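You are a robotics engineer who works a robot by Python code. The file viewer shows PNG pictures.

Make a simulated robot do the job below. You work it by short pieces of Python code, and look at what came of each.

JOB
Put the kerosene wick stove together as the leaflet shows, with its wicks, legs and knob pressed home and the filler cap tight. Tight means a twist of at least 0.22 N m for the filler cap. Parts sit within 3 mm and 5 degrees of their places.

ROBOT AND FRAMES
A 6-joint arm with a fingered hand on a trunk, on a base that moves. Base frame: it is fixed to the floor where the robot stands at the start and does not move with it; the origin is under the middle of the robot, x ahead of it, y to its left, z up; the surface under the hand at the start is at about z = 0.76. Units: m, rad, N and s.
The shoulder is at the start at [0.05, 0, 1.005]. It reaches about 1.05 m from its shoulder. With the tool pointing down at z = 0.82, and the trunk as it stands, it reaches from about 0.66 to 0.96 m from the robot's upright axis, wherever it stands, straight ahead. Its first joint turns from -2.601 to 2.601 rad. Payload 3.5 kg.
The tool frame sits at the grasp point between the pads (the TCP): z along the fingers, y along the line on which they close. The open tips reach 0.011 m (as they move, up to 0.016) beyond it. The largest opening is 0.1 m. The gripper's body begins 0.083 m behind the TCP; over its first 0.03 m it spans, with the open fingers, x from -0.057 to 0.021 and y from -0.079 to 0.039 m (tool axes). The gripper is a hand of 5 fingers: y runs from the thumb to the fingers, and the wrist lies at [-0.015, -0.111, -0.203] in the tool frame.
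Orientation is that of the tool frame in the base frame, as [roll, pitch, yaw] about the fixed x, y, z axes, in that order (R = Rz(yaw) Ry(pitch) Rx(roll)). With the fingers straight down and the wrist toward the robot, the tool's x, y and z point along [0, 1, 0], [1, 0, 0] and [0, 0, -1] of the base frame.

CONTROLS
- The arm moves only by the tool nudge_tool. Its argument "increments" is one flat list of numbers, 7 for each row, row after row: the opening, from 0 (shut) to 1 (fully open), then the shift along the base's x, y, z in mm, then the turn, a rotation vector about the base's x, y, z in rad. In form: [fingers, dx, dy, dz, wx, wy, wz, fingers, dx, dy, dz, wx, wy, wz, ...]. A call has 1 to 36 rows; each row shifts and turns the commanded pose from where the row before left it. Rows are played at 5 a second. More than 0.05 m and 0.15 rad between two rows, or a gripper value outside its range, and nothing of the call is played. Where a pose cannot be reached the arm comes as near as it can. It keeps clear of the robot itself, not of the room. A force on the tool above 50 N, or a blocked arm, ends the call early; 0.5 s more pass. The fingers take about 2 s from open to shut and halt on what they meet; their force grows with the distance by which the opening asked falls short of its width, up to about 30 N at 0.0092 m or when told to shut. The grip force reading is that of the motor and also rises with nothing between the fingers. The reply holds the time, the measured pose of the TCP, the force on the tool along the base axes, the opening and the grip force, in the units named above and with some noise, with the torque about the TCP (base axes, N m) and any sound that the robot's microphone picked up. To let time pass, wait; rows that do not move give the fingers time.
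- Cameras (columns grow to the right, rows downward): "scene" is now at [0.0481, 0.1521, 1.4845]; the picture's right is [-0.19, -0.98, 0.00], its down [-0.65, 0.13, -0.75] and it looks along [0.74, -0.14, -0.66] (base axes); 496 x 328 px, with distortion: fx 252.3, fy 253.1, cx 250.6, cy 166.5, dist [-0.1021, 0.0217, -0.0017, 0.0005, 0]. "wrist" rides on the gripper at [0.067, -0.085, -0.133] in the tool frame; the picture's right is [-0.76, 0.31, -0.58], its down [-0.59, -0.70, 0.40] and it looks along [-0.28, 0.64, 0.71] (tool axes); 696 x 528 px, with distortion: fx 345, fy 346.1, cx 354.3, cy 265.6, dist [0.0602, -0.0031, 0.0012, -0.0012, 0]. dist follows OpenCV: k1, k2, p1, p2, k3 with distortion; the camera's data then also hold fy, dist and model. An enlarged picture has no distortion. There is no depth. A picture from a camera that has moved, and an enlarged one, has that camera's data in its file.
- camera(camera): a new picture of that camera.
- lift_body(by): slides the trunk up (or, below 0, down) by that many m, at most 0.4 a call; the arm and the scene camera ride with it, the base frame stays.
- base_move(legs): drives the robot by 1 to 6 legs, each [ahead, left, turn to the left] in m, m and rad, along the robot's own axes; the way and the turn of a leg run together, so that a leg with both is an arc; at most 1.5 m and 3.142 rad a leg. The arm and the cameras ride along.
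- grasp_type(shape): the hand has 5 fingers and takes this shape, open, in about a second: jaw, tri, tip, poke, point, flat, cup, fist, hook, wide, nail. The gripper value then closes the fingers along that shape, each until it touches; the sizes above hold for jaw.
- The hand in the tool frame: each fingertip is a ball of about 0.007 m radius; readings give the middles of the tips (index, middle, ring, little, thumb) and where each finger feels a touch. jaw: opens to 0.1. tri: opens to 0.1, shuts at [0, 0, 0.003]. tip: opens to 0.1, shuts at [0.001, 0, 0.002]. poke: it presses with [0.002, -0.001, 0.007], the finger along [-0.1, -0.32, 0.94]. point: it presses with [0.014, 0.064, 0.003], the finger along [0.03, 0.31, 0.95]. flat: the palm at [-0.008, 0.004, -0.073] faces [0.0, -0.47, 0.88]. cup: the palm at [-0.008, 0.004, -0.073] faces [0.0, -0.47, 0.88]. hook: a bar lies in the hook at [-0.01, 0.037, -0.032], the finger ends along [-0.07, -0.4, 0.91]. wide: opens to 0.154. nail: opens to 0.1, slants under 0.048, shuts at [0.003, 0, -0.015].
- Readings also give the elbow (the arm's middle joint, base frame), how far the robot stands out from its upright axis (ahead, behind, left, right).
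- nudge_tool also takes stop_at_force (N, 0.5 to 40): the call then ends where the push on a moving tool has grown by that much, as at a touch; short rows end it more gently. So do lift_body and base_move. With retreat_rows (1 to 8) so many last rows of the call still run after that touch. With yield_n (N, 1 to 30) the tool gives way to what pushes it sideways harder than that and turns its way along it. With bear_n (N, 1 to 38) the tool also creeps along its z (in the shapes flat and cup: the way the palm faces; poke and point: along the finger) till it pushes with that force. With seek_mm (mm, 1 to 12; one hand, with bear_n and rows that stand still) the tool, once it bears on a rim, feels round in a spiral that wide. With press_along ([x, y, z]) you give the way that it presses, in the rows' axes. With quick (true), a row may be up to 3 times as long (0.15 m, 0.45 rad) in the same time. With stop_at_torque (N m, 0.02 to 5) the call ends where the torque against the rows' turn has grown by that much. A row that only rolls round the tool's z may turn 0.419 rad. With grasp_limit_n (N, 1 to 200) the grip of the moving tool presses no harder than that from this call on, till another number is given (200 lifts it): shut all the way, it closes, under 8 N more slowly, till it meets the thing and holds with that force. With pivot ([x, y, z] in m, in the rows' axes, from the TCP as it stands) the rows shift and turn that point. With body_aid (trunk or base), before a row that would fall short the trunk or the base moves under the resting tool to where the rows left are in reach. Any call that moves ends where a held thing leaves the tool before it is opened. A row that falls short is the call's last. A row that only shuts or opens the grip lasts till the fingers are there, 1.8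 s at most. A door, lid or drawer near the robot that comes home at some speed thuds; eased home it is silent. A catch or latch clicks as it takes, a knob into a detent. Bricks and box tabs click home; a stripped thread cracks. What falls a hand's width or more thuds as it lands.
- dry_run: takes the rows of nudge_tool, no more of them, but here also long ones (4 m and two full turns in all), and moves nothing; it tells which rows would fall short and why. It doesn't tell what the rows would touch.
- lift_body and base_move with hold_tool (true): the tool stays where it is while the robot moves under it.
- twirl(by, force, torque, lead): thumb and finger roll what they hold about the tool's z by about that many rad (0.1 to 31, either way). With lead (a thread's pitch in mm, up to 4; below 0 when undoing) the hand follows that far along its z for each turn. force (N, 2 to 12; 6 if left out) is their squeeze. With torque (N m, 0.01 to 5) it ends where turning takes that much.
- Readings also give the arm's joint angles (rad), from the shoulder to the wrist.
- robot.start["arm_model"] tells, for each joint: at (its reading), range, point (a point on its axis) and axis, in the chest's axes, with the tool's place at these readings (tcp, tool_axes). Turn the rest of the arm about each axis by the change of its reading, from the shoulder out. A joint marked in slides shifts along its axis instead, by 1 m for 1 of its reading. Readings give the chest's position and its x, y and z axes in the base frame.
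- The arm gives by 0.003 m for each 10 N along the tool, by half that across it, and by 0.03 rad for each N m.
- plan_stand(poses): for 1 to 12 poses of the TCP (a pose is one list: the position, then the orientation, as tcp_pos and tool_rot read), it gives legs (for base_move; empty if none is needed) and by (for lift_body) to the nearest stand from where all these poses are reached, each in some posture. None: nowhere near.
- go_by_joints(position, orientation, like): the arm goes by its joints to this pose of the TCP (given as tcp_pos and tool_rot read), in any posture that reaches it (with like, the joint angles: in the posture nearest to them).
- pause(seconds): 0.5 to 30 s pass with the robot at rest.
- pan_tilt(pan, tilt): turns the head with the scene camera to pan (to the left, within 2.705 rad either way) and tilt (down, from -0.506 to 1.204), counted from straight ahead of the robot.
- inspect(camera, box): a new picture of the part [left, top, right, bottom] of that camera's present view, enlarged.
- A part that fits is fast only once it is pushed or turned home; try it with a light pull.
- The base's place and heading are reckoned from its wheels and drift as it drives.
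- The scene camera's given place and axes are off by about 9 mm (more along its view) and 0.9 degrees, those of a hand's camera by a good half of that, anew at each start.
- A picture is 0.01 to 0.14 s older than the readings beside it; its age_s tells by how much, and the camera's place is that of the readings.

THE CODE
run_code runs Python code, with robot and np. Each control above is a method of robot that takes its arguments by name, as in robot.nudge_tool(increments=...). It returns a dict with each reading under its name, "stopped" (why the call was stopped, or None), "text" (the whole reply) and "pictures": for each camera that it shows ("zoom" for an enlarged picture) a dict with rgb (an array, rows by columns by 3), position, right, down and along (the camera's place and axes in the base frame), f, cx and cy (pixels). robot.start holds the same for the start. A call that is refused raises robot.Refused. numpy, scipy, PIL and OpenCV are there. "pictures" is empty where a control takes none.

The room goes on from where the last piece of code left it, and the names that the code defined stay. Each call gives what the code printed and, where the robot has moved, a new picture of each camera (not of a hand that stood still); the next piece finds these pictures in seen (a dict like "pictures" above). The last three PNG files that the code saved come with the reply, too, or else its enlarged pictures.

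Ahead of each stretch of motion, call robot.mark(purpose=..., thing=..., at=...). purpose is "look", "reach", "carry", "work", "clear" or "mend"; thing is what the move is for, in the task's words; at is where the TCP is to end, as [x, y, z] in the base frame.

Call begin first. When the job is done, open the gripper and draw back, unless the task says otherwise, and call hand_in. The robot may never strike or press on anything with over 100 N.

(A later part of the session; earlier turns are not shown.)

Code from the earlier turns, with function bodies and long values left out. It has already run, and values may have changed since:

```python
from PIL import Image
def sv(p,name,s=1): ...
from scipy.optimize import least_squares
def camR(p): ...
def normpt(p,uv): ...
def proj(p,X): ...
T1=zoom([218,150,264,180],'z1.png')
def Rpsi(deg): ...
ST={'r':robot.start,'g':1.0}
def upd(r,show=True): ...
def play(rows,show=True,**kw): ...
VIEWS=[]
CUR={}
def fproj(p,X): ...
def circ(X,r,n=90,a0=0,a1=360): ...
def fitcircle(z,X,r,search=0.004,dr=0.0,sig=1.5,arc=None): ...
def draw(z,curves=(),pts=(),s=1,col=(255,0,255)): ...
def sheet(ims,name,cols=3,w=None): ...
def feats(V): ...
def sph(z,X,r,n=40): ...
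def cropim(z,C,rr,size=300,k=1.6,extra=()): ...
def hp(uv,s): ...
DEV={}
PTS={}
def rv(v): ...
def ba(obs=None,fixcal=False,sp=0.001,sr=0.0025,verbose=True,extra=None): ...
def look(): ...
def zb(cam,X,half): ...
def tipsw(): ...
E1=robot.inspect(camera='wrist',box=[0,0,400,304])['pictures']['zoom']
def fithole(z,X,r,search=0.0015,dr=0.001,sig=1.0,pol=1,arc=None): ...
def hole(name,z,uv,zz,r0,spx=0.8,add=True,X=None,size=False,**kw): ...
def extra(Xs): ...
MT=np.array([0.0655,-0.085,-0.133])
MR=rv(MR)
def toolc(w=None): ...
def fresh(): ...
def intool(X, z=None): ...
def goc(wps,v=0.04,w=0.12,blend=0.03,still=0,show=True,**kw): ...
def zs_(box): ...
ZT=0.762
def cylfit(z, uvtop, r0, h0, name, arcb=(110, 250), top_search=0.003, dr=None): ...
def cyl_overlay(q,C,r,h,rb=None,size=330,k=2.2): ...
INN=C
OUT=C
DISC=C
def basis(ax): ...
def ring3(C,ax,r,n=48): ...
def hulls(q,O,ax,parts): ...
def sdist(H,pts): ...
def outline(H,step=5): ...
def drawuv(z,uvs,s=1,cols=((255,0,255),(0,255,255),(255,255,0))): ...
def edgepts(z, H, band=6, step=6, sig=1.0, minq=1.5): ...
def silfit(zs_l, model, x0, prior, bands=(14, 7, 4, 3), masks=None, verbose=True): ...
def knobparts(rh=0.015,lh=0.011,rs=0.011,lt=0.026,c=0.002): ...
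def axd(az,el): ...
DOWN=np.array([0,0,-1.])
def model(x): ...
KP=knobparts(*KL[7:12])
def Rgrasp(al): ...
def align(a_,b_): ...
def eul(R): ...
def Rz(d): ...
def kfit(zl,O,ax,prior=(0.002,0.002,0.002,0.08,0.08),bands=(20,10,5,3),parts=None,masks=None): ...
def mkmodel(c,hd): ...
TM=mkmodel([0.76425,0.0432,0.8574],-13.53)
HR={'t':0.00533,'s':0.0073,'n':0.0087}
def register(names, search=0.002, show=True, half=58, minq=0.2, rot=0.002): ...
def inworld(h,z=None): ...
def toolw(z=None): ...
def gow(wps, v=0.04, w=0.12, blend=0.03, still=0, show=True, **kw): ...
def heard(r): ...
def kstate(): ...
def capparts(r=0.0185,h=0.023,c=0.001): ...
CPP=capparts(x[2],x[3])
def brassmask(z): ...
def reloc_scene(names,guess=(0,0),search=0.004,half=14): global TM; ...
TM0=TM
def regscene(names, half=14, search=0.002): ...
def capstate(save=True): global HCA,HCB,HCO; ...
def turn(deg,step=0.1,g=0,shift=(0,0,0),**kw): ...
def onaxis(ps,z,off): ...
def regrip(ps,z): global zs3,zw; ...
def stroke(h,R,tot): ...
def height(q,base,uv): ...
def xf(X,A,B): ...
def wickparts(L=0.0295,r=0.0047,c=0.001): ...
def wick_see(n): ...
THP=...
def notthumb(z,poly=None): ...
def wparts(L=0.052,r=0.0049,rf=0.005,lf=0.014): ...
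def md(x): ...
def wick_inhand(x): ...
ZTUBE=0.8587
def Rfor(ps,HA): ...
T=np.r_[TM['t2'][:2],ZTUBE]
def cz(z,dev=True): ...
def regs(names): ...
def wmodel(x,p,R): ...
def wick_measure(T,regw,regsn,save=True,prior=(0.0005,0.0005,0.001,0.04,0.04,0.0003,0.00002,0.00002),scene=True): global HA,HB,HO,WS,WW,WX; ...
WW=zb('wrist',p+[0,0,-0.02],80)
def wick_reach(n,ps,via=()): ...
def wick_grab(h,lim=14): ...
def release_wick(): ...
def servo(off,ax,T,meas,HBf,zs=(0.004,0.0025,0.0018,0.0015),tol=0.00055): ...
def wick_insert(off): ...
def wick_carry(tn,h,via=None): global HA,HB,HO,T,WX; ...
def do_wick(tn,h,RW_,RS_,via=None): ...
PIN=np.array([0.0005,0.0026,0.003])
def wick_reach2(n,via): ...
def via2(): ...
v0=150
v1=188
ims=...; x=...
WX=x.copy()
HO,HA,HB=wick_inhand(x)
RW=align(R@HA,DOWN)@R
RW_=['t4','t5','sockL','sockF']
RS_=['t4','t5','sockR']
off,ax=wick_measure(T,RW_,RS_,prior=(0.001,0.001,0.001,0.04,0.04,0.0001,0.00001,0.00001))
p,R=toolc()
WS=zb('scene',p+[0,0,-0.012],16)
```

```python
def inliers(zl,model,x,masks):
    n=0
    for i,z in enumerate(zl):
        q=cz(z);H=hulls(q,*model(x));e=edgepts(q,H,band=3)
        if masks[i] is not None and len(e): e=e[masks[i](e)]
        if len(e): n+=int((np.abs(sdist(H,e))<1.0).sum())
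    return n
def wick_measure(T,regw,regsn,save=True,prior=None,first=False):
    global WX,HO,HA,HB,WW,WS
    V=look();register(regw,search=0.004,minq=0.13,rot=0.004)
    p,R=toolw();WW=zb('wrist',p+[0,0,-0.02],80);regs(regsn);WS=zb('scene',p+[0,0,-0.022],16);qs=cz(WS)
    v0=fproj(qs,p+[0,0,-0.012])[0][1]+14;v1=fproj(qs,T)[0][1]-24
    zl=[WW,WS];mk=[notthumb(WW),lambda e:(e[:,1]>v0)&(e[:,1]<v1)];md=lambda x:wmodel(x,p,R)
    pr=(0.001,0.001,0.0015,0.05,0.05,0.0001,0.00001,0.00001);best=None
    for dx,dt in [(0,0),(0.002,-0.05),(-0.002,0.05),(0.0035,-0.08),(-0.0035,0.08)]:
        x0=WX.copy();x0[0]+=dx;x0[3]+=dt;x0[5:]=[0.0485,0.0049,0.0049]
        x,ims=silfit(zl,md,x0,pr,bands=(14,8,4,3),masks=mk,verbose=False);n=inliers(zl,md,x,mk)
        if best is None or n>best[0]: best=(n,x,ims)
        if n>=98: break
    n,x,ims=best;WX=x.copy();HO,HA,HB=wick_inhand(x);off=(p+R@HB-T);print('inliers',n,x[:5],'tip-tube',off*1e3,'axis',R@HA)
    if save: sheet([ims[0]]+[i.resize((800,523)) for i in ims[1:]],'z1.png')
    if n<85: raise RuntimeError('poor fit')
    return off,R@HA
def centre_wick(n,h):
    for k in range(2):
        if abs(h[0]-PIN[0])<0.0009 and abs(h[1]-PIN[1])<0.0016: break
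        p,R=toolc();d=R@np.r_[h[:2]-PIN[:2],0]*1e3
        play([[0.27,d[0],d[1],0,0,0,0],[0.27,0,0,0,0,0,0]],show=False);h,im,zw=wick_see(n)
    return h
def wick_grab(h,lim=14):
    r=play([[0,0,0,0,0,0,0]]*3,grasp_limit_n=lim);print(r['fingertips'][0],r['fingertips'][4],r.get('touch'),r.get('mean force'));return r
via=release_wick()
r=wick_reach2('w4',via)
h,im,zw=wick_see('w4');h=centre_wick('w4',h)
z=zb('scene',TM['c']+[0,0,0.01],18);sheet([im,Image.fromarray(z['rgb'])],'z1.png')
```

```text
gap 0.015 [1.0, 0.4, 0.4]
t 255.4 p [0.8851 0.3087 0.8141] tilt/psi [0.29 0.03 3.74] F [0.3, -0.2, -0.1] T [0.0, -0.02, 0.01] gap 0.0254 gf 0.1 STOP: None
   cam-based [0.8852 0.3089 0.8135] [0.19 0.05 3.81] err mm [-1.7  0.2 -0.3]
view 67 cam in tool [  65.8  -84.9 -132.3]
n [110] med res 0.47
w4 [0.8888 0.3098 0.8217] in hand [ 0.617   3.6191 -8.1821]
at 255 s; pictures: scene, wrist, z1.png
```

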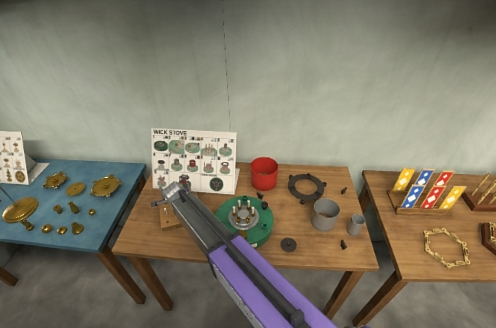

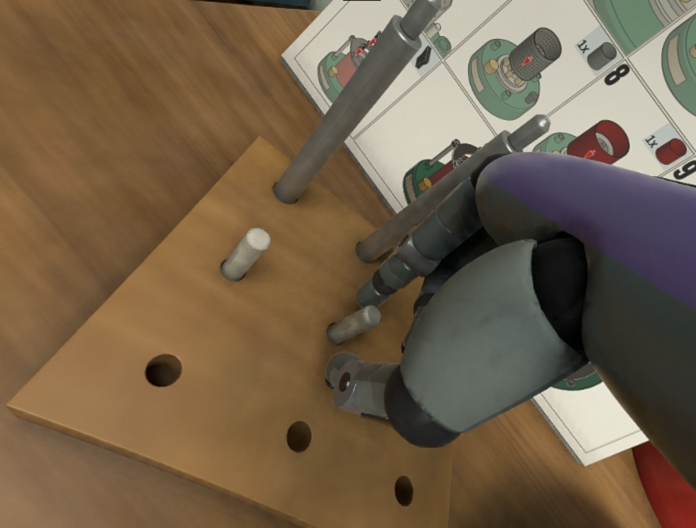

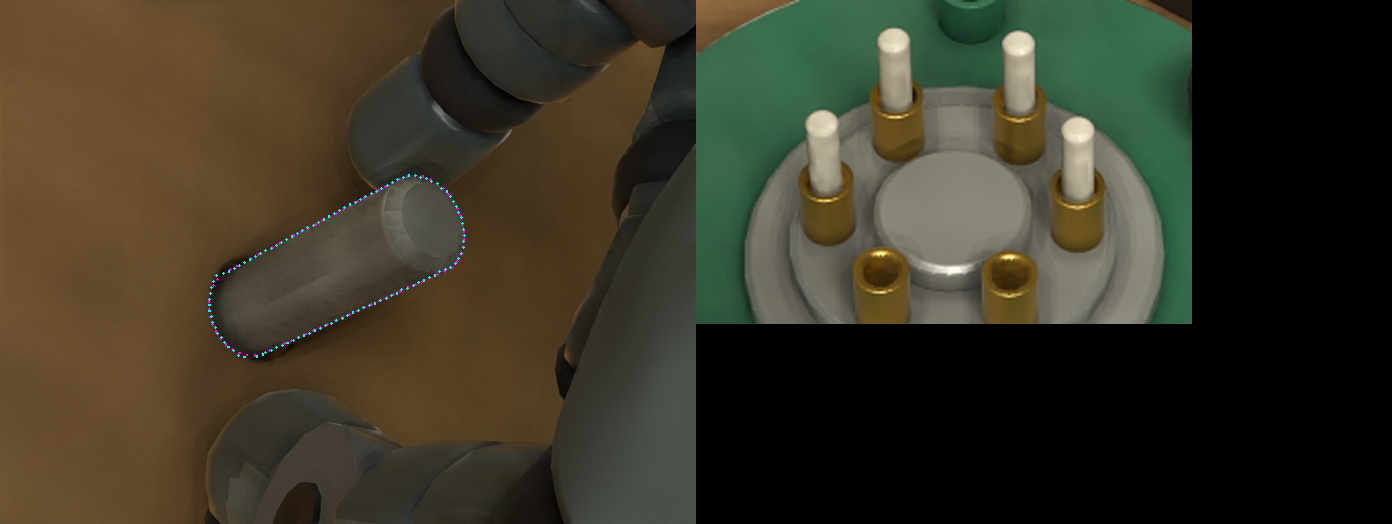

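```python
ok=do_wick('t4',h,['t5','sockL','sockR','sockF'],['t5','sockL','sockR'],via=via2());print(ok)
```

```text
t 258.8 p [0.885  0.3086 0.8143] tilt/psi [0.17 0.03 3.74] F [-0.4, -0.3, 0.3] T [0.0, 0.02, 0.01] gap 0.0093 gf 13.8 STOP: None
[0.0011, 0.0148, 0.0036] [0.0008, -0.0039, 0.0019] [[0.0011, 0.0112, 0.003], None, None, None, [0.0009, 0.0013, 0.0026]] [-0.12, 0.02, -0.04]
t 263.2 p [0.7316 0.0255 0.9088] tilt/psi [  0.11  -1.81 106.47] F [0.0, -0.4, -0.3] T [0.0, 0.01, -0.02] gap 0.0063 gf 6.5 STOP: None
[0.0011, 0.0148, 0.0036] [0.0014, -0.0051, 0.0041] [[-0.0009, 0.0104, 0.0035], None, None, None, [0.0004, 0.0012, 0.0037]]
view 68 cam in tool [  68.3  -86.9 -133.2]
reg 68 [ 1.7   0.09  0.05  0.14 -2.07 -0.45] [('sockR', np.float64(0.31))] res mm [0.01 0.01]
scene reg [ 0.05 -0.21 -0.  ] spread [0.09 0.16 0.  ] 3
inliers 97 [-0.0015  0.0059  0.0099  0.0093 -0.0596] tip-tube [0.3114 1.8727 8.9195] axis [ 0.0011 -0.0307 -0.9995]
move [-0.13 -2.44 -5.59]
view 69 cam in tool [  66.9  -84.1 -133.2]
reg 69 [ 1.7  -0.56 -0.11 -0.75 -1.97 -0.52] [('sockR', np.float64(0.31))] res mm [0.01 0.01]
scene reg [ 0.16 -0.18 -0.  ] spread [0.09 0.16 0.  ] 3
inliers 89 [-0.0013  0.0054  0.0101  0.0065 -0.0477] tip-tube [0.7999 1.1463 3.3831] axis [ 0.0041  0.0072 -1.    ]
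move [-0.33 -0.43 -1.34]
view 70 cam in tool [  65.   -84.9 -133. ]
reg 70 [ 0.74 -0.47 -0.11 -0.64 -0.93 -0.25] [('sockR', np.float64(0.31))] res mm [0.   0.01]
scene reg [ 0.15 -0.17 -0.  ] spread [0.09 0.16 0.  ] 3
inliers 89 [-0.0007  0.0044  0.0113 -0.0007 -0.0369] tip-tube [-0.0733 -0.8351  2.6799] axis [-0.0043  0.0118 -0.9999]
move [-0.05  0.65 -1.12]
view 71 cam in tool [  65.1  -85.7 -133.4]
reg 71 [ 0.75 -1.39 -0.31 -1.77 -0.93 -0.27] [('sockR', np.float64(0.31))] res mm [-0.    0.01]
scene reg [ 0.09 -0.19 -0.  ] spread [0.09 0.16 0.  ] 3
inliers 98 [-0.0008  0.0045  0.0112 -0.     -0.0369] tip-tube [ 0.2002 -1.0152  2.2104] axis [ 0.0014  0.002  -1.    ]
t 268.3 p [0.7315 0.0224 0.8786] tilt/psi [ -0.11  -2.27 106.65] F [-1.9, -0.6, 1.5] T [0.01, 0.04, 0.02] gap 0.0046 gf 11.0 STOP: stopped in row 12: the force on the tool changed by as much as was asked; the commanded pose now lies on the row's line, as far along as the tool got
depth 20.1 ['heard: snap'] [[-0.0005, 0.0106, 0.0034], None, None, None, [0.0, 0.0003, 0.0026]]
True
at 268 s; pictures: scene, wrist, z1.png
```

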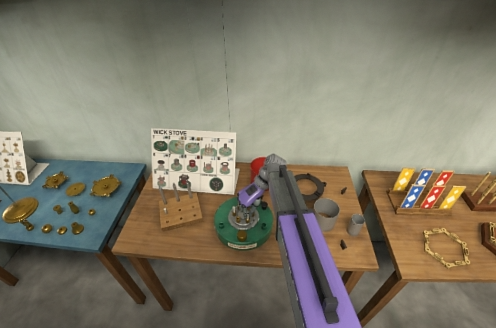

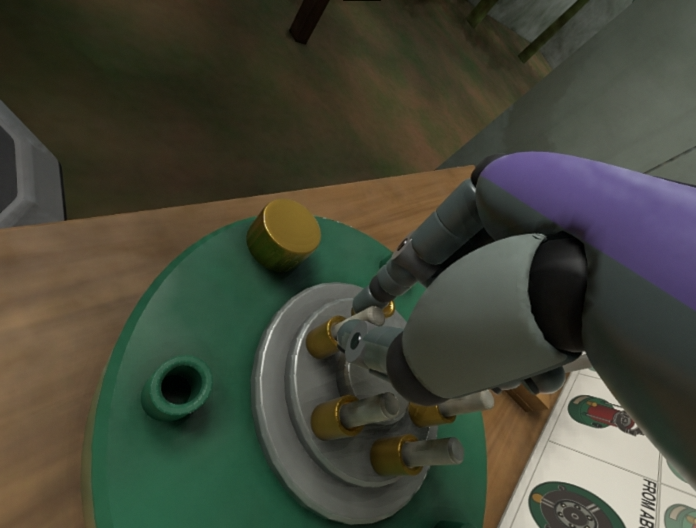

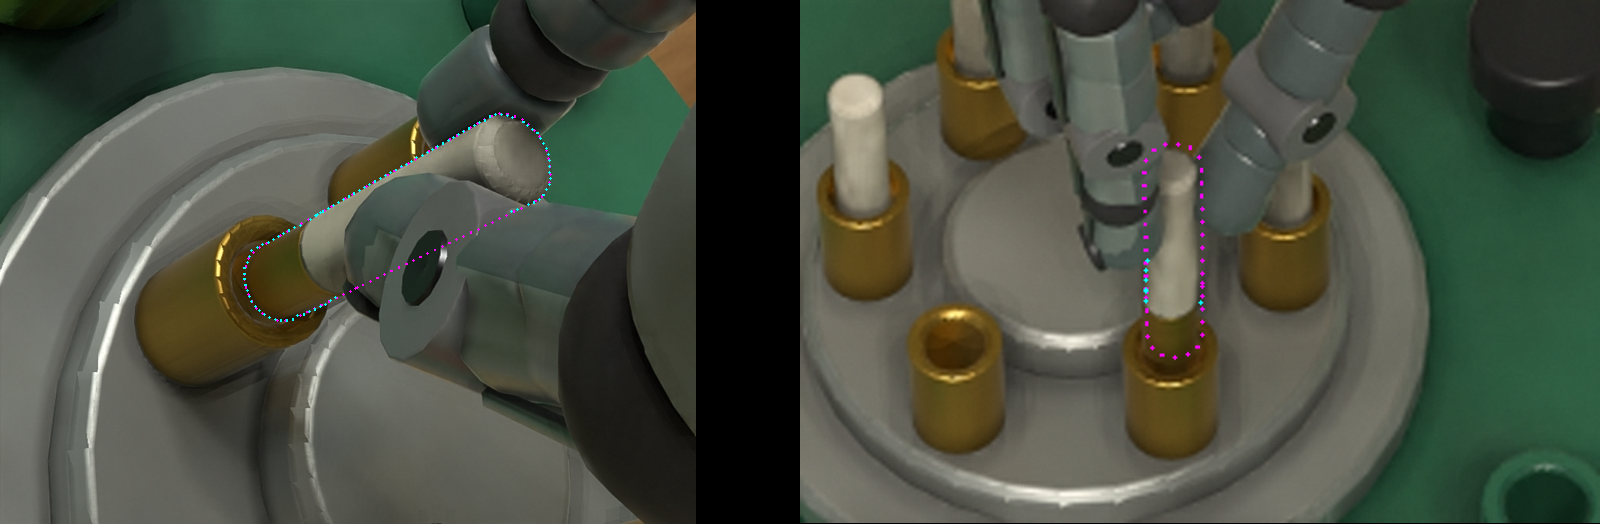

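```python
TUBEP=[[(0,0.0078),(0.0006,0.0084),(0.0222,0.0084)]]
def solid(n):
    if n=='cap': return (np.r_[TM['neck'][:2],0.8467],DOWN,CPP)
    if n=='knob': return (np.r_[TM['spin'][:2],0.8513],DOWN,KP)
    if n[0]=='W': return (np.r_[TM['t'+n[1]][:2],ZTUBE],DOWN,TUBEP+[[(-0.0265,0.0037),(-0.0253,0.0049),(0,0.0049)]])
    if n[0]=='T': return (np.r_[TM['t'+n[1]][:2],ZTUBE],DOWN,TUBEP)
def register(names,search=0.002,show=True,half=58,minq=0.2,rot=0.002,pics=False):
    k=len(VIEWS)-1;DEV.pop(k,None);ob=[];ims=[];sol=[]
    q0=cz(CUR['wrist'],False);R=camR(q0);o=q0['position']
    for n in names:
        X=TM[n] if n in TM else solid(n)[0]-[0,0,0.005]
        u,v=proj(q0,X)[0]
        if not(12<u<684 and 12<v<516): continue
        if n in TM:
            z=zb('wrist',X,half);q=cz(z);C,rr,s=fithole(q,X,HR[n[0]],search=search,dr=0.0004,sig=1.5)
            if s>minq: ob.append((n,camR(q).T@(C-q['position']),s))
        else: sol.append((n,zb('wrist',X,80)))
    x=np.zeros(6)
    for band in ((22,10,5,3) if sol else (3,)):
        DEV[k]=x;E=[edgepts(cz(z),hulls(cz(z),*solid(n)),band=band,step=8) for n,z in sol]
        def f(x):
            res=[]
            for n,v,s in ob:
                u=(rv(x[3:])@R).T@(TM[n]-o-x[:3]);res+=list((u[:2]/u[2]-v[:2]/v[2])*v[2]/0.00012)
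            DEV[k]=x
            for (n,z),e in zip(sol,E):
                if len(e): res+=list(sdist(hulls(cz(z),*solid(n)),e)*0.35)
            return np.r_[res,x[:3]/0.0015,x[3:]/rot]
        m=least_squares(f,x,x_scale=1e-3,loss='cauchy',f_scale=max(1.0,band/5));x=m.x
    DEV[k]=x
    info=[(n,int((np.abs(sdist(hulls(cz(z),*solid(n)),e))<1.5).sum()),len(e)) for (n,z),e in zip(sol,E) if len(e)]
    if show: print('reg',k,(x*1e3).round(1),[n for n,v,s in ob],(m.fun[:2*len(ob)]*0.12).round(1),info)
    return [drawuv(cz(z),[outline(hulls(cz(z),*solid(n)),10),e]) for (n,z),e in zip(sol,E)] if pics else []
V=look();ims=register(['sockR','sockF','cap','W3','W2'],search=0.004,minq=0.15,rot=0.004,pics=True);sheet(ims,'z1.png',3,w=520)
p,R=toolw();print('tip-tube',(p+R@HB-T)*1e3)
```

```text
view 72 cam in tool [  65.9  -84.  -133.6]
reg 72 [  0.7   2.5   0.8 -20.    2.2  -6.8] ['sockR'] [-0.8  1.7] [('cap', 90, 109), ('W3', 56, 70), ('W2', 37, 51)]
tip-tube [  0.1563   1.1428 -21.0314]
at 268 s; pictures: z1.png
```

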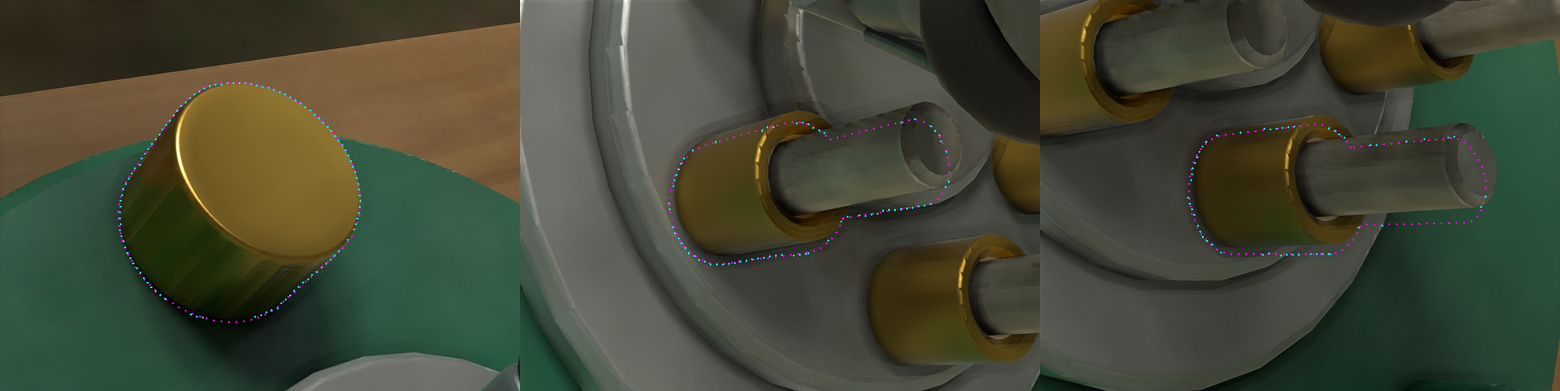

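```python
DEV.pop(len(VIEWS)-1,None)
via=release_wick()
r=wick_reach2('w5',via)
h,im,zw=wick_see('w5');h=centre_wick('w5',h)
z=zb('scene',TM['c']+[0,0,0.01],18);sheet([im,Image.fromarray(z['rgb'])],'z1.png')
# which sockets will the wrist camera see from over the last tube?
for ps in (106.5,46.5):
    Rt=Rpsi(ps);pt=np.r_[TM['t5'][:2],0.905];w=dict(CUR['wrist']);Rc=Rt@MR;w.update(position=pt+Rt@MT,right=Rc[:,0],down=Rc[:,1],along=Rc[:,2],pose=None)
    print(ps,{n:proj(cz(w),TM[n])[0].round() for n in ('sockL','sockR','sockF')})
```

```text
gap 0.0201 [-0.3, -0.3, 0.1]
t 275.1 p [0.8797 0.3702 0.8131] tilt/psi [-0.06  0.09  4.08] F [-0.5, -0.7, -1.2] T [0.0, -0.01, -0.03] gap 0.0264 gf 0.0 STOP: None
   cam-based [0.8816 0.3701 0.815 ] [0.03 0.01 4.06] err mm [0.8 2.  1.2]
view 73 cam in tool [  65.   -83.3 -134.8]
n [108] med res 0.36
w5 [0.8836 0.3708 0.8225] in hand [ 0.6446  2.0219 -7.5381]
106.5 {'sockL': array([354., 293.]), 'sockR': array([ 49., 467.]), 'sockF': array([391., 619.])}
46.5 {'sockL': array([268., 254.]), 'sockR': array([264., 620.]), 'sockF': array([449., 387.])}
at 275 s; pictures: scene, wrist, z1.png
```

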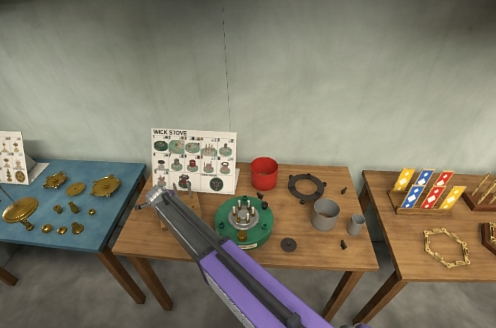

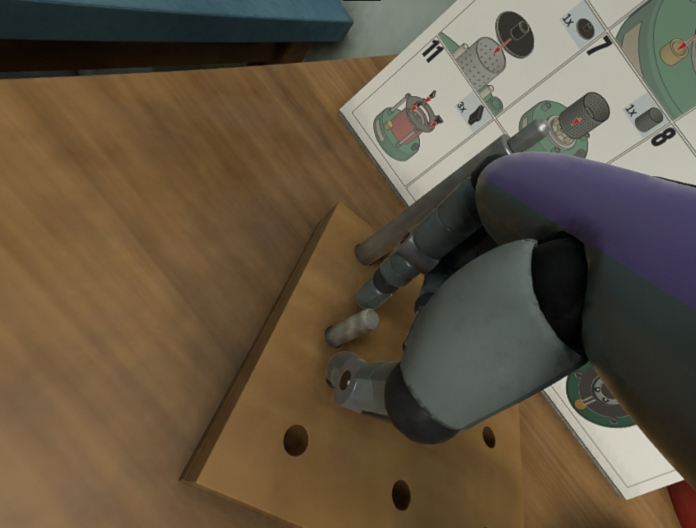

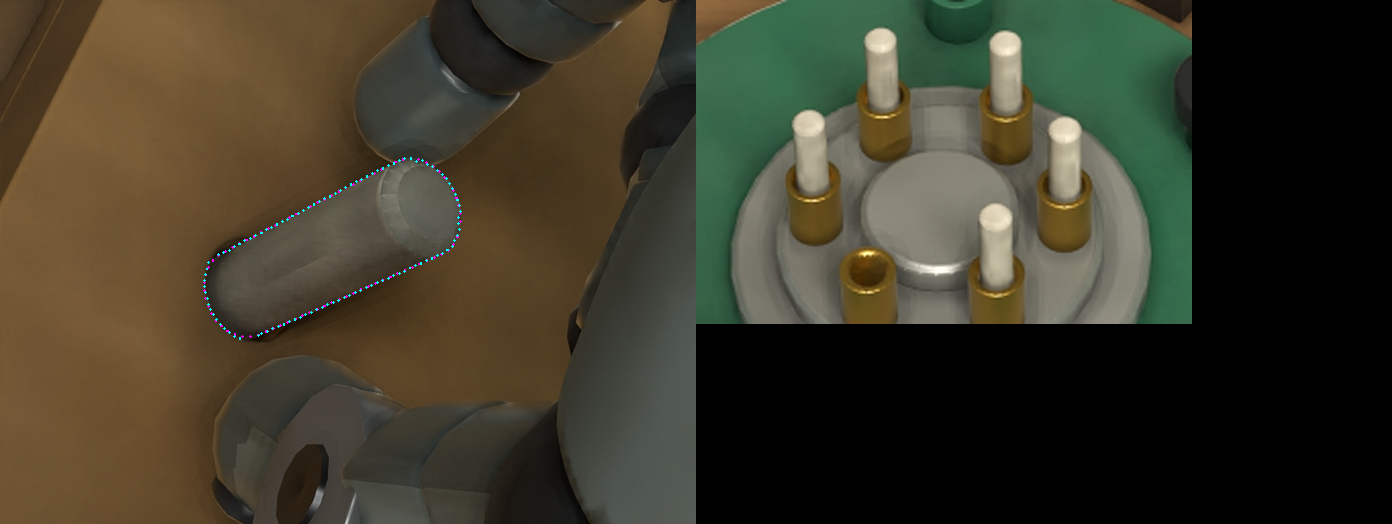

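```python
def register(names,search=0.002,show=True,half=58,minq=0.2,rot=0.002):
    k=len(VIEWS)-1;DEV.pop(k,None);ob=[];ims=[]
    q0=cz(CUR['wrist'],False);R=camR(q0);o=q0['position']
    for n in names:
        part=n[0]=='~';n=n.lstrip('~');X=TM[n];u,v=proj(q0,X)[0]
        if not(12<u<684 and 12<v<516): continue
        z=zb('wrist',X,half);q=cz(z)
        C,rr,s=fithole(q,X,HR[n[0]],search=0.003 if part else search,dr=0.0 if part else 0.0004,sig=1.5,arc=(85,275) if part else None)
        ims.append(cropim(q,C,rr,160,2.0))
        if s>minq: ob.append((n,camR(q).T@(C-q['position']),0.0003 if part else 0.00015))
    def f(x):
        res=[]
        for n,v,s in ob:
            u=(rv(x[3:])@R).T@(TM[n]-o-x[:3]);res+=list((u[:2]/u[2]-v[:2]/v[2])*v[2]/s)
        return np.r_[res,(x[:3]-BIAS[:3])/0.0012,(x[3:]-BIAS[3:])/rot]
    m=least_squares(f,BIAS.copy(),x_scale=1e-3,loss='soft_l1',f_scale=2);DEV[k]=m.x
    if show: print('reg',k,(m.x*1e3).round(1),[n for n,v,s in ob],(m.fun[:-6]*0.15).round(1))
    ST['regims']=ims;return ims
BIAS=np.array([0.0,-0.0012,-0.0012,0.0025,-0.003,-0.0025])
r=wick_grab(h)
if r.get('touch') and r['touch'][0] and r['touch'][4]:
    r=wick_carry('t5',h,via2())
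    RW_=['~t5','sockR'];RS_=['sockL','sockR']
    if not r['stopped']: off,ax=wick_measure(T,RW_,RS_);sheet(ST['regims'],'z2.png')
```

```text
t 276.9 p [0.8796 0.3702 0.8131] tilt/psi [-0.06  0.09  4.08] F [-0.3, -0.5, 0.2] T [-0.02, -0.03, -0.01] gap 0.0057 gf 14.1 STOP: None
[0.0014, 0.0131, 0.0032] [0.0002, -0.007, 0.0024] [[0.0011, 0.0087, 0.0028], None, None, None, [0.0008, -0.0011, 0.0032]] [0.07, 0.1, -0.07]
t 281.3 p [0.7402 0.0607 0.9092] tilt/psi [  0.11  -1.29 106.36] F [-0.6, -0.3, 0.1] T [0.03, 0.0, 0.04] gap 0.0107 gf 14.2 STOP: None
[0.0026, 0.0134, 0.0028] [0.004, -0.0047, 0.0021] [[0.0026, 0.01, 0.0033], None, None, None, [0.0034, 0.0011, 0.0019]]
view 74 cam in tool [  67.   -85.8 -131.6]
reg 74 [  0.7  -1.2   0.8   4.1  -3.6 -14.9] ['t5', 'sockR'] [ 0.2  0.1 -0.1 -0.1]
scene reg [ 0.07 -0.09 -0.  ] spread [0.11 0.19 0.  ] 2
inliers 53 [ 0.0014  0.0061  0.0082 -0.0189 -0.1351] tip-tube [ 0.0107 -3.1813  7.5855] axis [ 0.0483 -0.0985 -0.994 ]
Traceback (most recent call last):
  File "code100", line 25, in <module>
    if not r['stopped']: off,ax=wick_measure(T,RW_,RS_);sheet(ST['regims'],'z2.png')
                                ~~~~~~~~~~~~^^^^^^^^^^^
  File "code96", line 23, in wick_measure
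    if n<85: raise RuntimeError('poor fit')
             ^^^^^^^^^^^^^^^^^^^^^^^^^^^^^^
RuntimeError: poor fit
at 281 s; pictures: scene, wrist, z1.png
```

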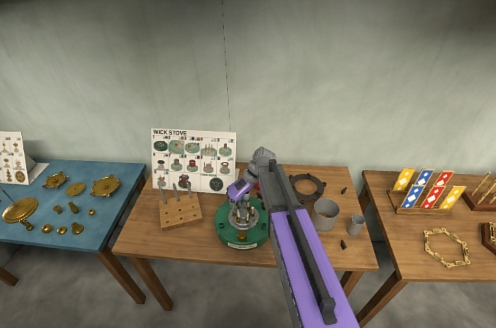

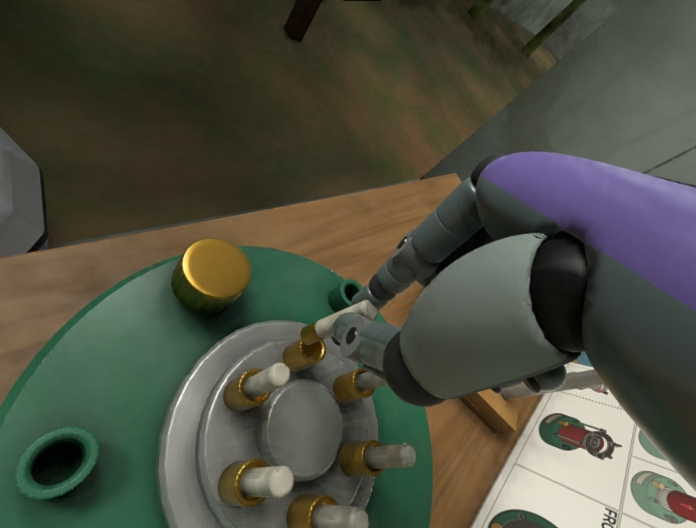

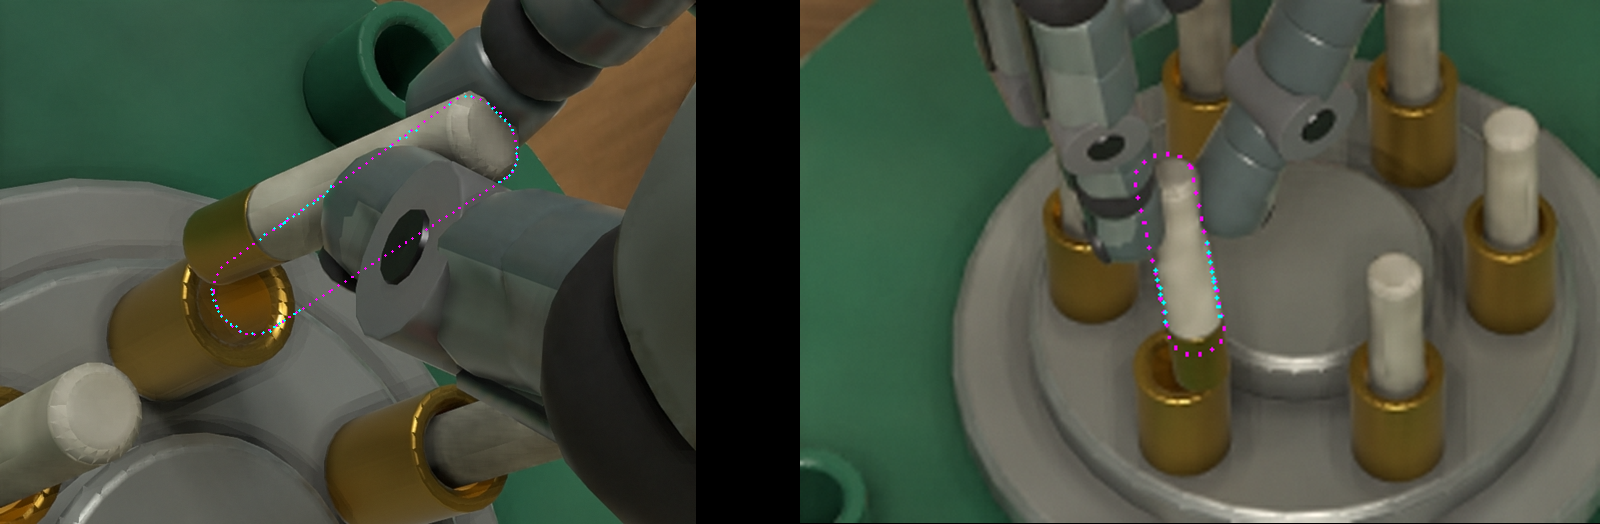

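```python
ims0=register(['~t5','sockR','~sockL'],search=0.004,minq=0.13,rot=0.004)
p,R=toolw();qs=cz(WS)
md=lambda x:wmodel(x,p,R)
THP2=normpt(WW,np.array([(315,290),(315,190),(350,150),(400,140),(470,160),(540,190),(696,190),(696,524),(340,524)])).astype(np.float32)
mk=[notthumb(WW,THP2),lambda e:((e[:,1]>165)&(e[:,1]<205))|(e[:,1]<108)]
for x0,tx,ty in [(0.004,0.15,-0.04),(0.003,0.2,-0.03)]:
    W0_=np.array([x0,0.004,0.009,tx,ty,0.0485,0.0049,0.0049])
    x,ims=silfit([WW,WS],md,W0_,(0.002,0.002,0.002,0.06,0.06,0.0001,0.00001,0.00001),bands=(25,16,10,5,3),masks=mk);print(x,inliers([WW,WS],md,x,mk))
WX=x.copy();HO,HA,HB=wick_inhand(x);print('tip-tube',(p+R@HB-T)*1e3,'axis',R@HA)
sheet([ims[0],ims[1].resize((800,523))],'z1.png');sheet(ims0,'z2.png')
```

```text
reg 74 [ 1.2 -1.3 -0.1  2.1 -3.3 -2.9] ['t5', 'sockR', 'sockL'] [ 0.7  0.3 -0.  -0.  -0.2 -0.1]
n [101, 22] med res 0.47
[ 0.0035  0.0055  0.0096  0.1152 -0.0554  0.0485  0.0049  0.0049] 108
n [100, 22] med res 0.47
[ 0.0035  0.0056  0.0096  0.1158 -0.0564  0.0485  0.0049  0.0049] 113
tip-tube [-8.5079 -2.6054  7.9308] axis [-0.1008 -0.0623 -0.993 ]
at 281 s; pictures: z1.png, z2.png
```

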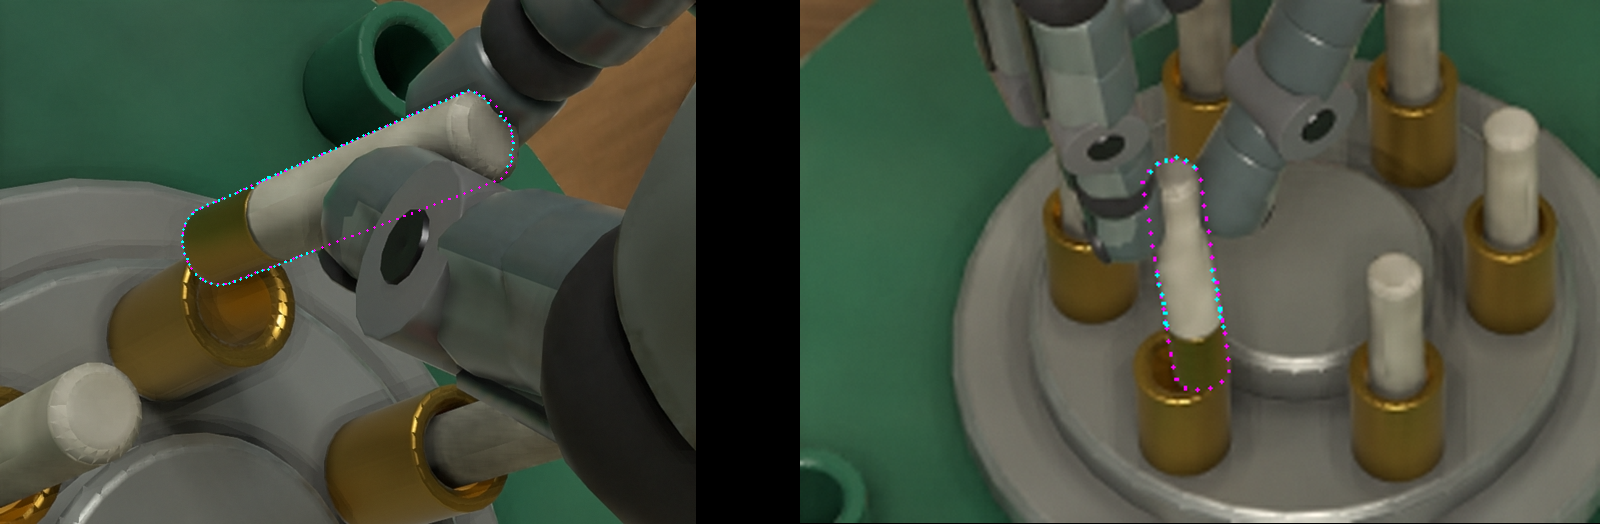

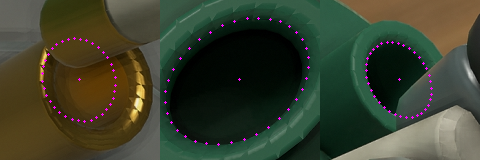

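```python
THP_old=THP;THP=THP2
register(['sockR','~sockL'],search=0.004,minq=0.13,rot=0.004);p,R=toolw()
RW=align(R@HA,DOWN)@R
r=gow([(T+[-0.0003,-0.0005,0.0035]-RW@HB,RW,0)],v=0.004,w=0.05,still=1)
RW_=['sockR','~sockL']
off,ax=wick_measure(T,RW_,RS_);sheet(ST['regims'],'z2.png')
```

```text
reg 74 [ 0.5 -1.  -1.1  3.3 -4.1 -3.8] ['sockR', 'sockL'] [ 0. -0.  0.  0.]
t 282.4 p [0.7451 0.0587 0.905 ] tilt/psi [ -6.43  -3.05 106.65] F [-0.7, -0.3, 0.4] T [0.02, 0.05, 0.01] gap 0.0107 gf 14.4 STOP: None
view 75 cam in tool [  66.   -85.  -133.5]
reg 75 [-0.1 -1.7 -1.1  1.8 -2.9 -1.9] ['sockR', 'sockL'] [-0.  0.  0. -0.]
scene reg [ 0.14  0.01 -0.  ] spread [0.12 0.19 0.  ] 2
inliers 99 [ 0.0022  0.0057  0.0096  0.1168 -0.1119] tip-tube [ 2.0791 -3.3183  4.1798] axis [ 0.0172 -0.0556 -0.9983]
at 282 s; pictures: scene, wrist, z1.png, z2.png
```

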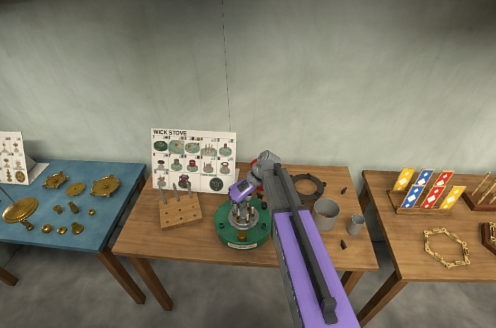

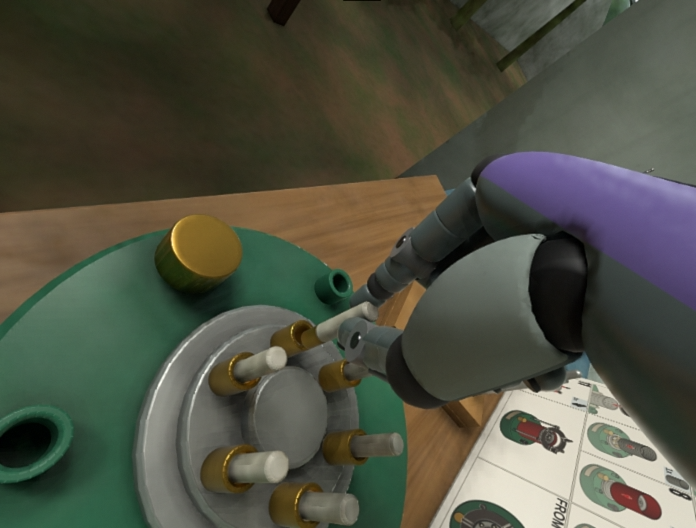

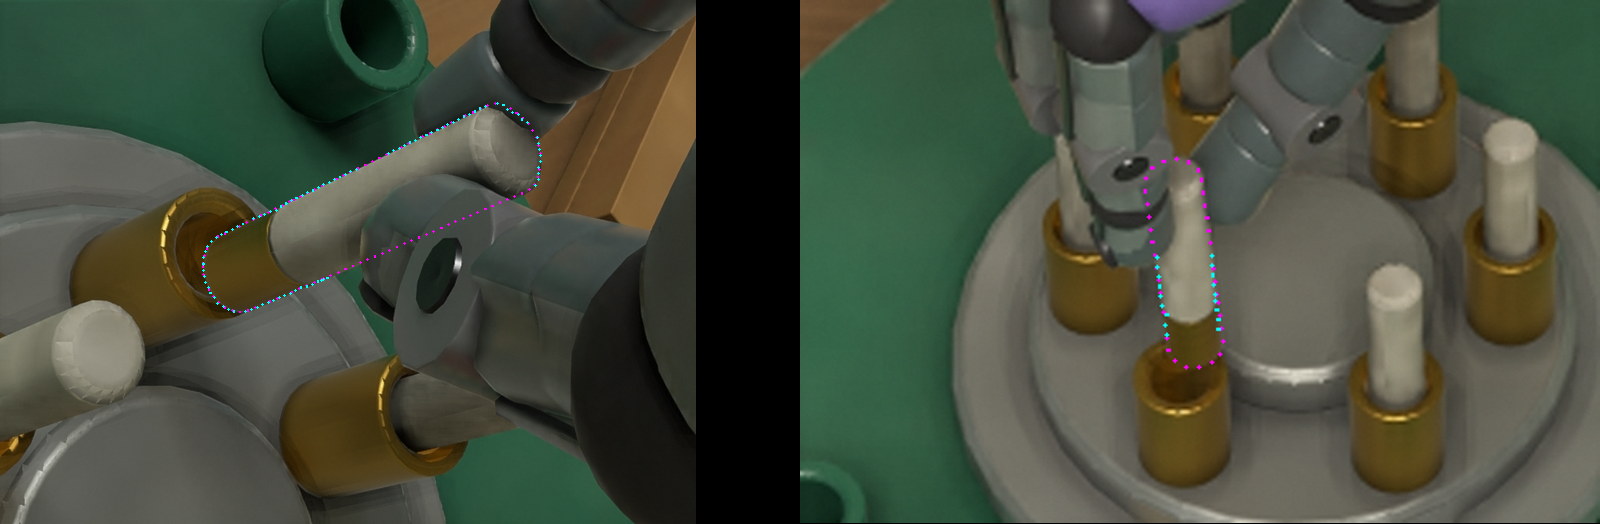

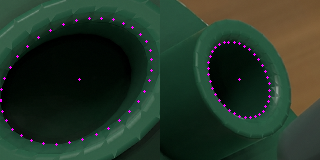

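```python
THP=THP_old
off,ok=servo(off,ax,T,lambda:wick_measure(T,RW_,RS_),lambda:HB,zs=(0.003,0.002,0.0015),tol=0.0008)
if ok: r,dz=wick_insert(off)
print(ok)
```

```text
move [-1.06  0.5  -1.46]
view 76 cam in tool [  67.1  -87.6 -133.9]
reg 76 [ 0.3 -0.4 -1.5  3.1 -3.4 -0. ] ['sockR', 'sockL'] [ 0.  0. -0. -0.]
scene reg [ 0.11 -0.1  -0.  ] spread [0.11 0.18 0.  ] 2
inliers 113 [ 0.0023  0.0055  0.0098  0.1145 -0.111 ] tip-tube [1.0296 0.4478 2.7775] axis [ 0.0072  0.0049 -1.    ]
move [-0.43 -0.12 -0.78]
view 77 cam in tool [  66.1  -85.7 -133.3]
reg 77 [ 0.9 -1.1 -1.4  2.2 -4.5 -1.7] ['sockR', 'sockL'] [ 0.  0. -0. -0.]
scene reg [ 0.06  0.   -0.  ] spread [0.12 0.19 0.  ] 2
inliers 114 [ 0.0024  0.0052  0.01    0.1132 -0.1061] tip-tube [-0.2197 -0.228   2.1583] axis [-0.0042  0.0026 -1.    ]
t 286.6 p [0.7435 0.0611 0.879 ] tilt/psi [ -5.99  -6.13 106.6 ] F [-1.1, 1.6, 1.8] T [0.03, 0.01, -0.03] gap 0.006 gf 9.8 STOP: stopped in row 13: the force on the tool changed by as much as was asked; the commanded pose now lies on the row's line, as far along as the tool got
depth 22.0 ['heard: snap'] [[0.0022, 0.0091, 0.0017], None, None, None, [0.0022, -0.0001, 0.0036]]
True
at 287 s; pictures: scene, wrist, z1.png
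```

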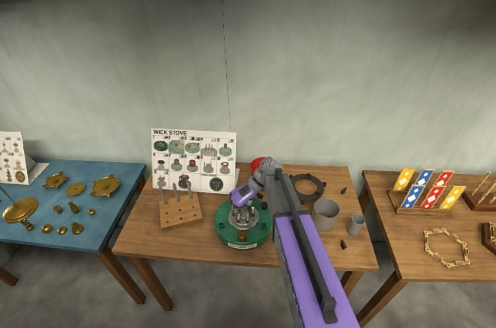

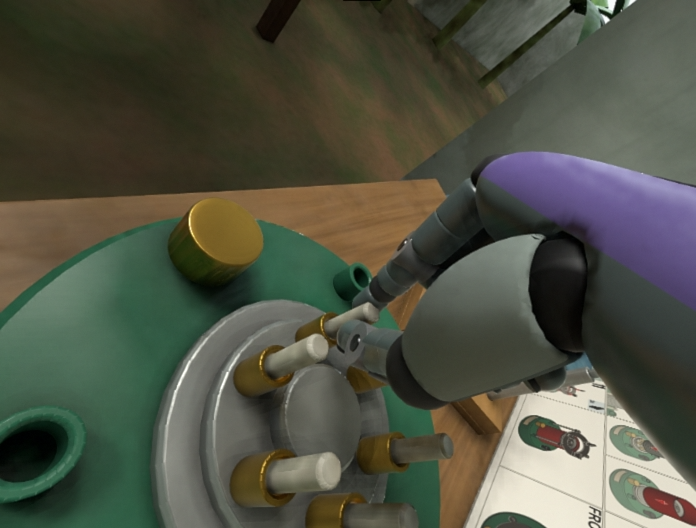

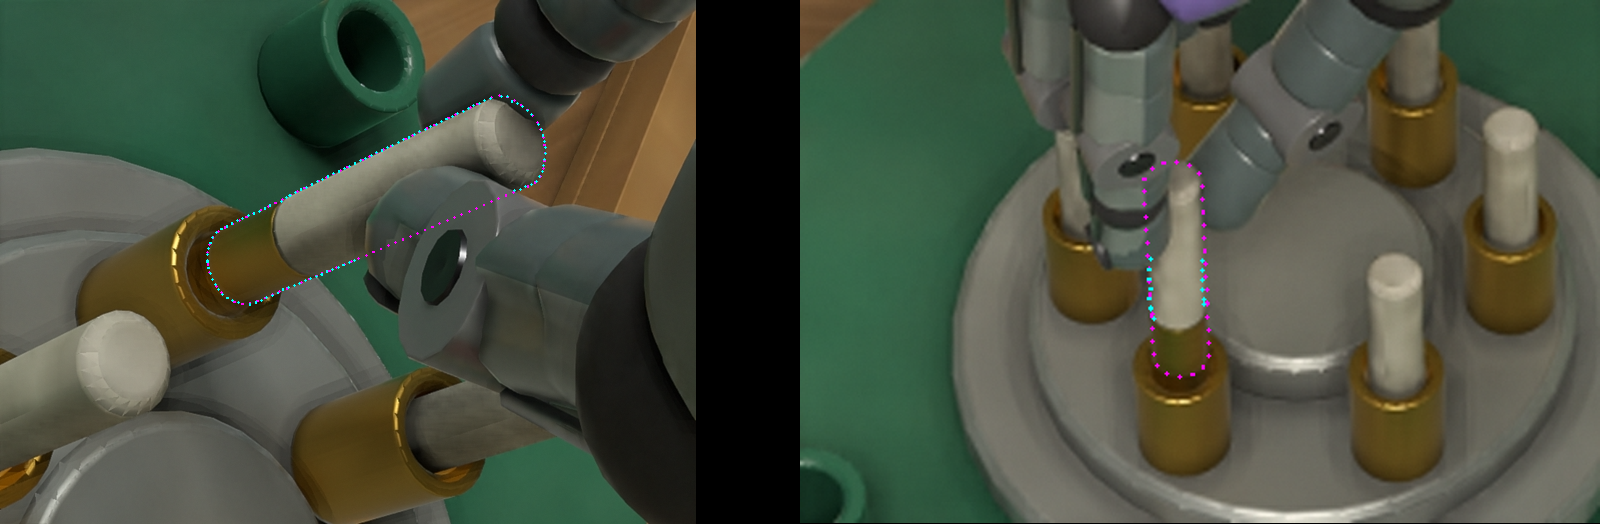

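```python
V=look();regs(['sockL','sockR'])
INN=xf(INN,TM0,TM);OUT=xf(OUT,TM0,TM);DISC=xf(DISC,TM0,TM);DRUM=xf(PTS['drum'],TM0,TM)
SI=zb('scene',INN-[0,0,0.045],24);SO=zb('scene',OUT-[0,0,0.045],32);SD=zb('scene',DISC,16)
def cyl(r,h): return [[(0,r),(h,r)]]
res={}
ims=[]
for n,z,C0,r0,h0 in [('inner',SI,INN,0.026,0.088),('outer',SO,OUT,0.053,0.092)]:
    md=lambda x:(np.array([x[0],x[1],ZT+x[3]]),DOWN,cyl(x[2],x[3]))
    x,im=silfit([z],md,[C0[0],C0[1],r0,h0],[0.005,0.005,0.001,0.005],bands=(14,8,4,3));print(n,x);res[n]=x;ims+=im
# seats, from the first pictures (first frame)
q=cz(T1);c0=TM0['c'];im=draw(q,[circ([c0[0],c0[1],0.8445],0.0238),circ([c0[0],c0[1],0.8365],0.0238),circ([c0[0],c0[1],0.8365],0.0497),circ([c0[0],c0[1],0.8285],0.0497),circ([c0[0],c0[1],0.8285],0.064),circ([c0[0],c0[1],0.8205],0.064)],s=2)
q=cz(E1);im2=draw(q,[circ([c0[0],c0[1],0.8445],0.0238),circ([c0[0],c0[1],0.8365],0.0238),circ([c0[0],c0[1],0.8365],0.0497),circ([c0[0],c0[1],0.8285],0.0497),circ([c0[0],c0[1],0.8285],0.064),circ([c0[0],c0[1],0.8205],0.064)],s=2).crop((580,380,1280,1040))
sheet(ims,'z1.png');sheet([im,im2],'z2.png')
```

```text
view 78 cam in tool [  67.3  -86.  -133. ]
scene reg [ 0.08 -0.1  -0.  ] spread [0.08 0.22 0.  ] 2
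n [92] med res 0.24
inner [ 0.6371 -0.4162  0.0268  0.0851]
n [87] med res 0.42
outer [ 0.7258 -0.3157  0.0533  0.0798]
at 287 s; pictures: z1.png, z2.png
```

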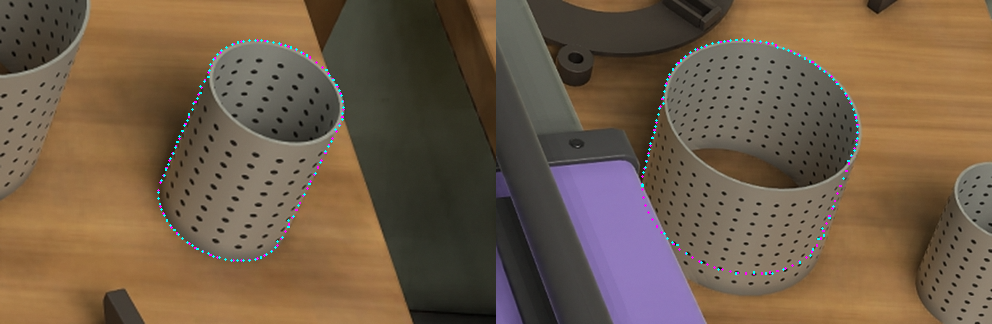

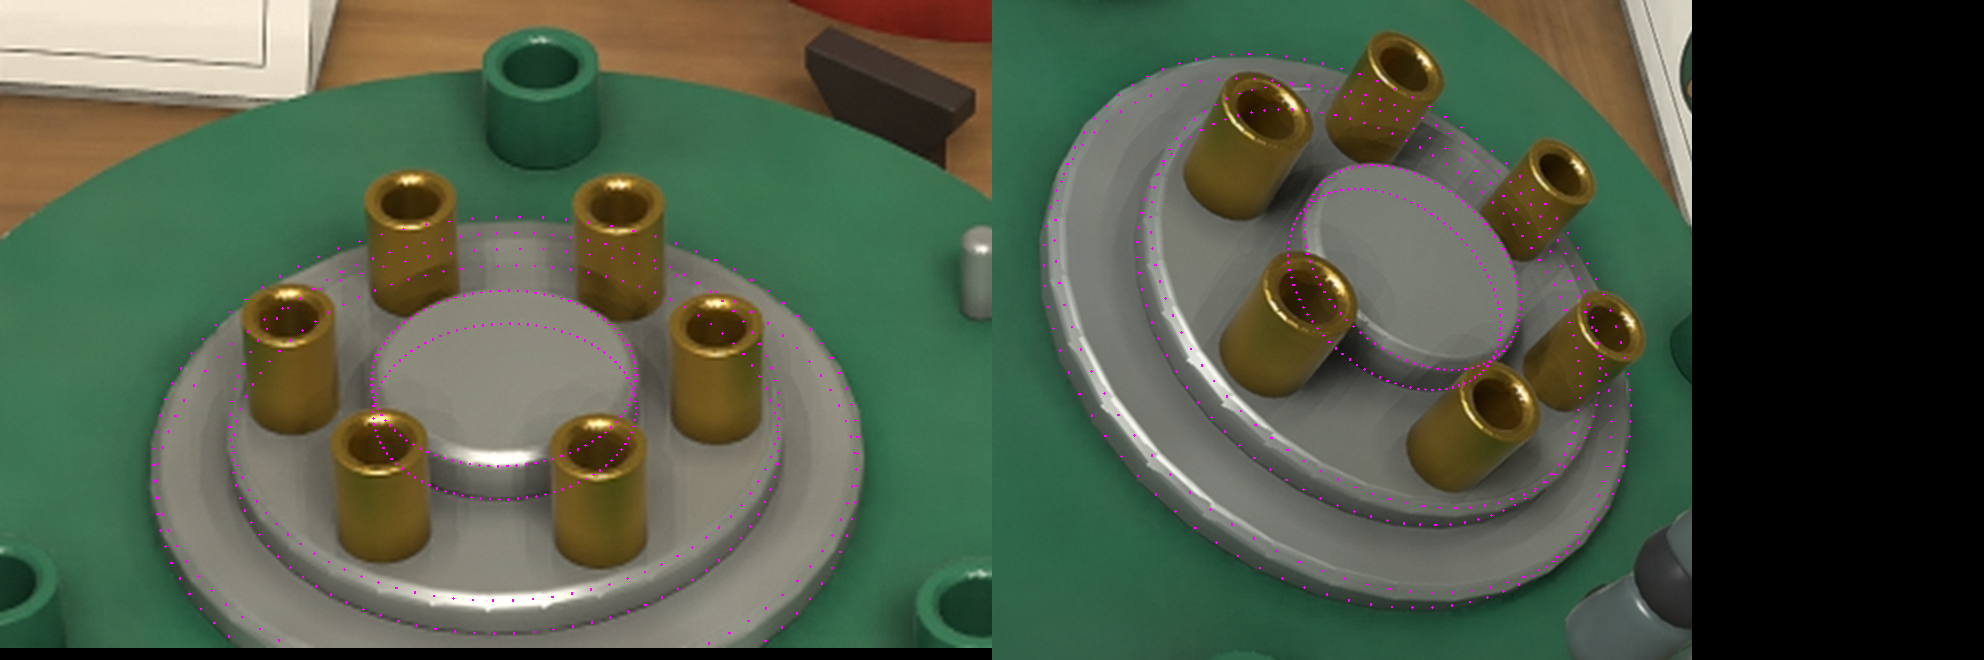

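```python
INN=np.array([0.6371,-0.4162,ZT+0.0851]);RI=0.0267;HI=0.085
robot.mark(purpose='clear',thing='wick',at=[0.74,0.05,0.93])
r=play([[0.2,0,0,0,0,0,0]],show=False);print(r['finger_gap'],r['ft_force'])
p,R=fresh()
robot.mark(purpose='reach',thing='inner sleeve',at=[float(INN[0]),float(INN[1]),0.838])
r=goc([(p+[0,0,0.03],R,0.2),(p+[0,-0.03,0.055],95,0.4),([0.68,-0.25,0.935],25,0.9),(INN+[0,0,0.055],-8,1.0)],w=0.14,v=0.045)
r=upd(robot.grasp_type(shape='tri'));ST['g']=1.0
V=look()
zi=zb('wrist',INN-[0,0,0.03],120);q=cz(zi)
C,rr,s=fitcircle(q,INN,RI-0.0005,search=0.006,dr=0.001,sig=1.0);print(C,rr,s)
draw(q,[circ(C,rr),circ(C-[0,0,HI],RI)]).save('z1.png')
z=zb('scene',TM['c']+[0,0,0.01],18);sv(z,'z2.png',1.5)
```

```text
0.0209 [-0.4, -0.2, -0.2]
t 292.7 p [ 0.6376 -0.4154  0.9007] tilt/psi [ 0.   -0.03 -8.07] F [0.0, -0.1, -0.2] T [0.02, 0.0, -0.01] gap 0.1001 gf 0.0 STOP: None
   cam-based [ 0.6389 -0.4152  0.9015] [-0.01 -0.09 -7.96] err mm [ 1.8  1.  -0.6]
t 293.6 p [ 0.6377 -0.4154  0.9007] tilt/psi [-0.   -0.15 -8.12] F [-0.9, -0.3, -0.2] T [0.0, 0.0, 0.0] gap 0.0981 gf 0.0 STOP: None
view 79 cam in tool [  65.7  -83.9 -133.8]
[ 0.6354 -0.4157  0.8471] 0.0252 1.4187723926418645
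at 294 s; pictures: scene, wrist, z1.png, z2.png
```

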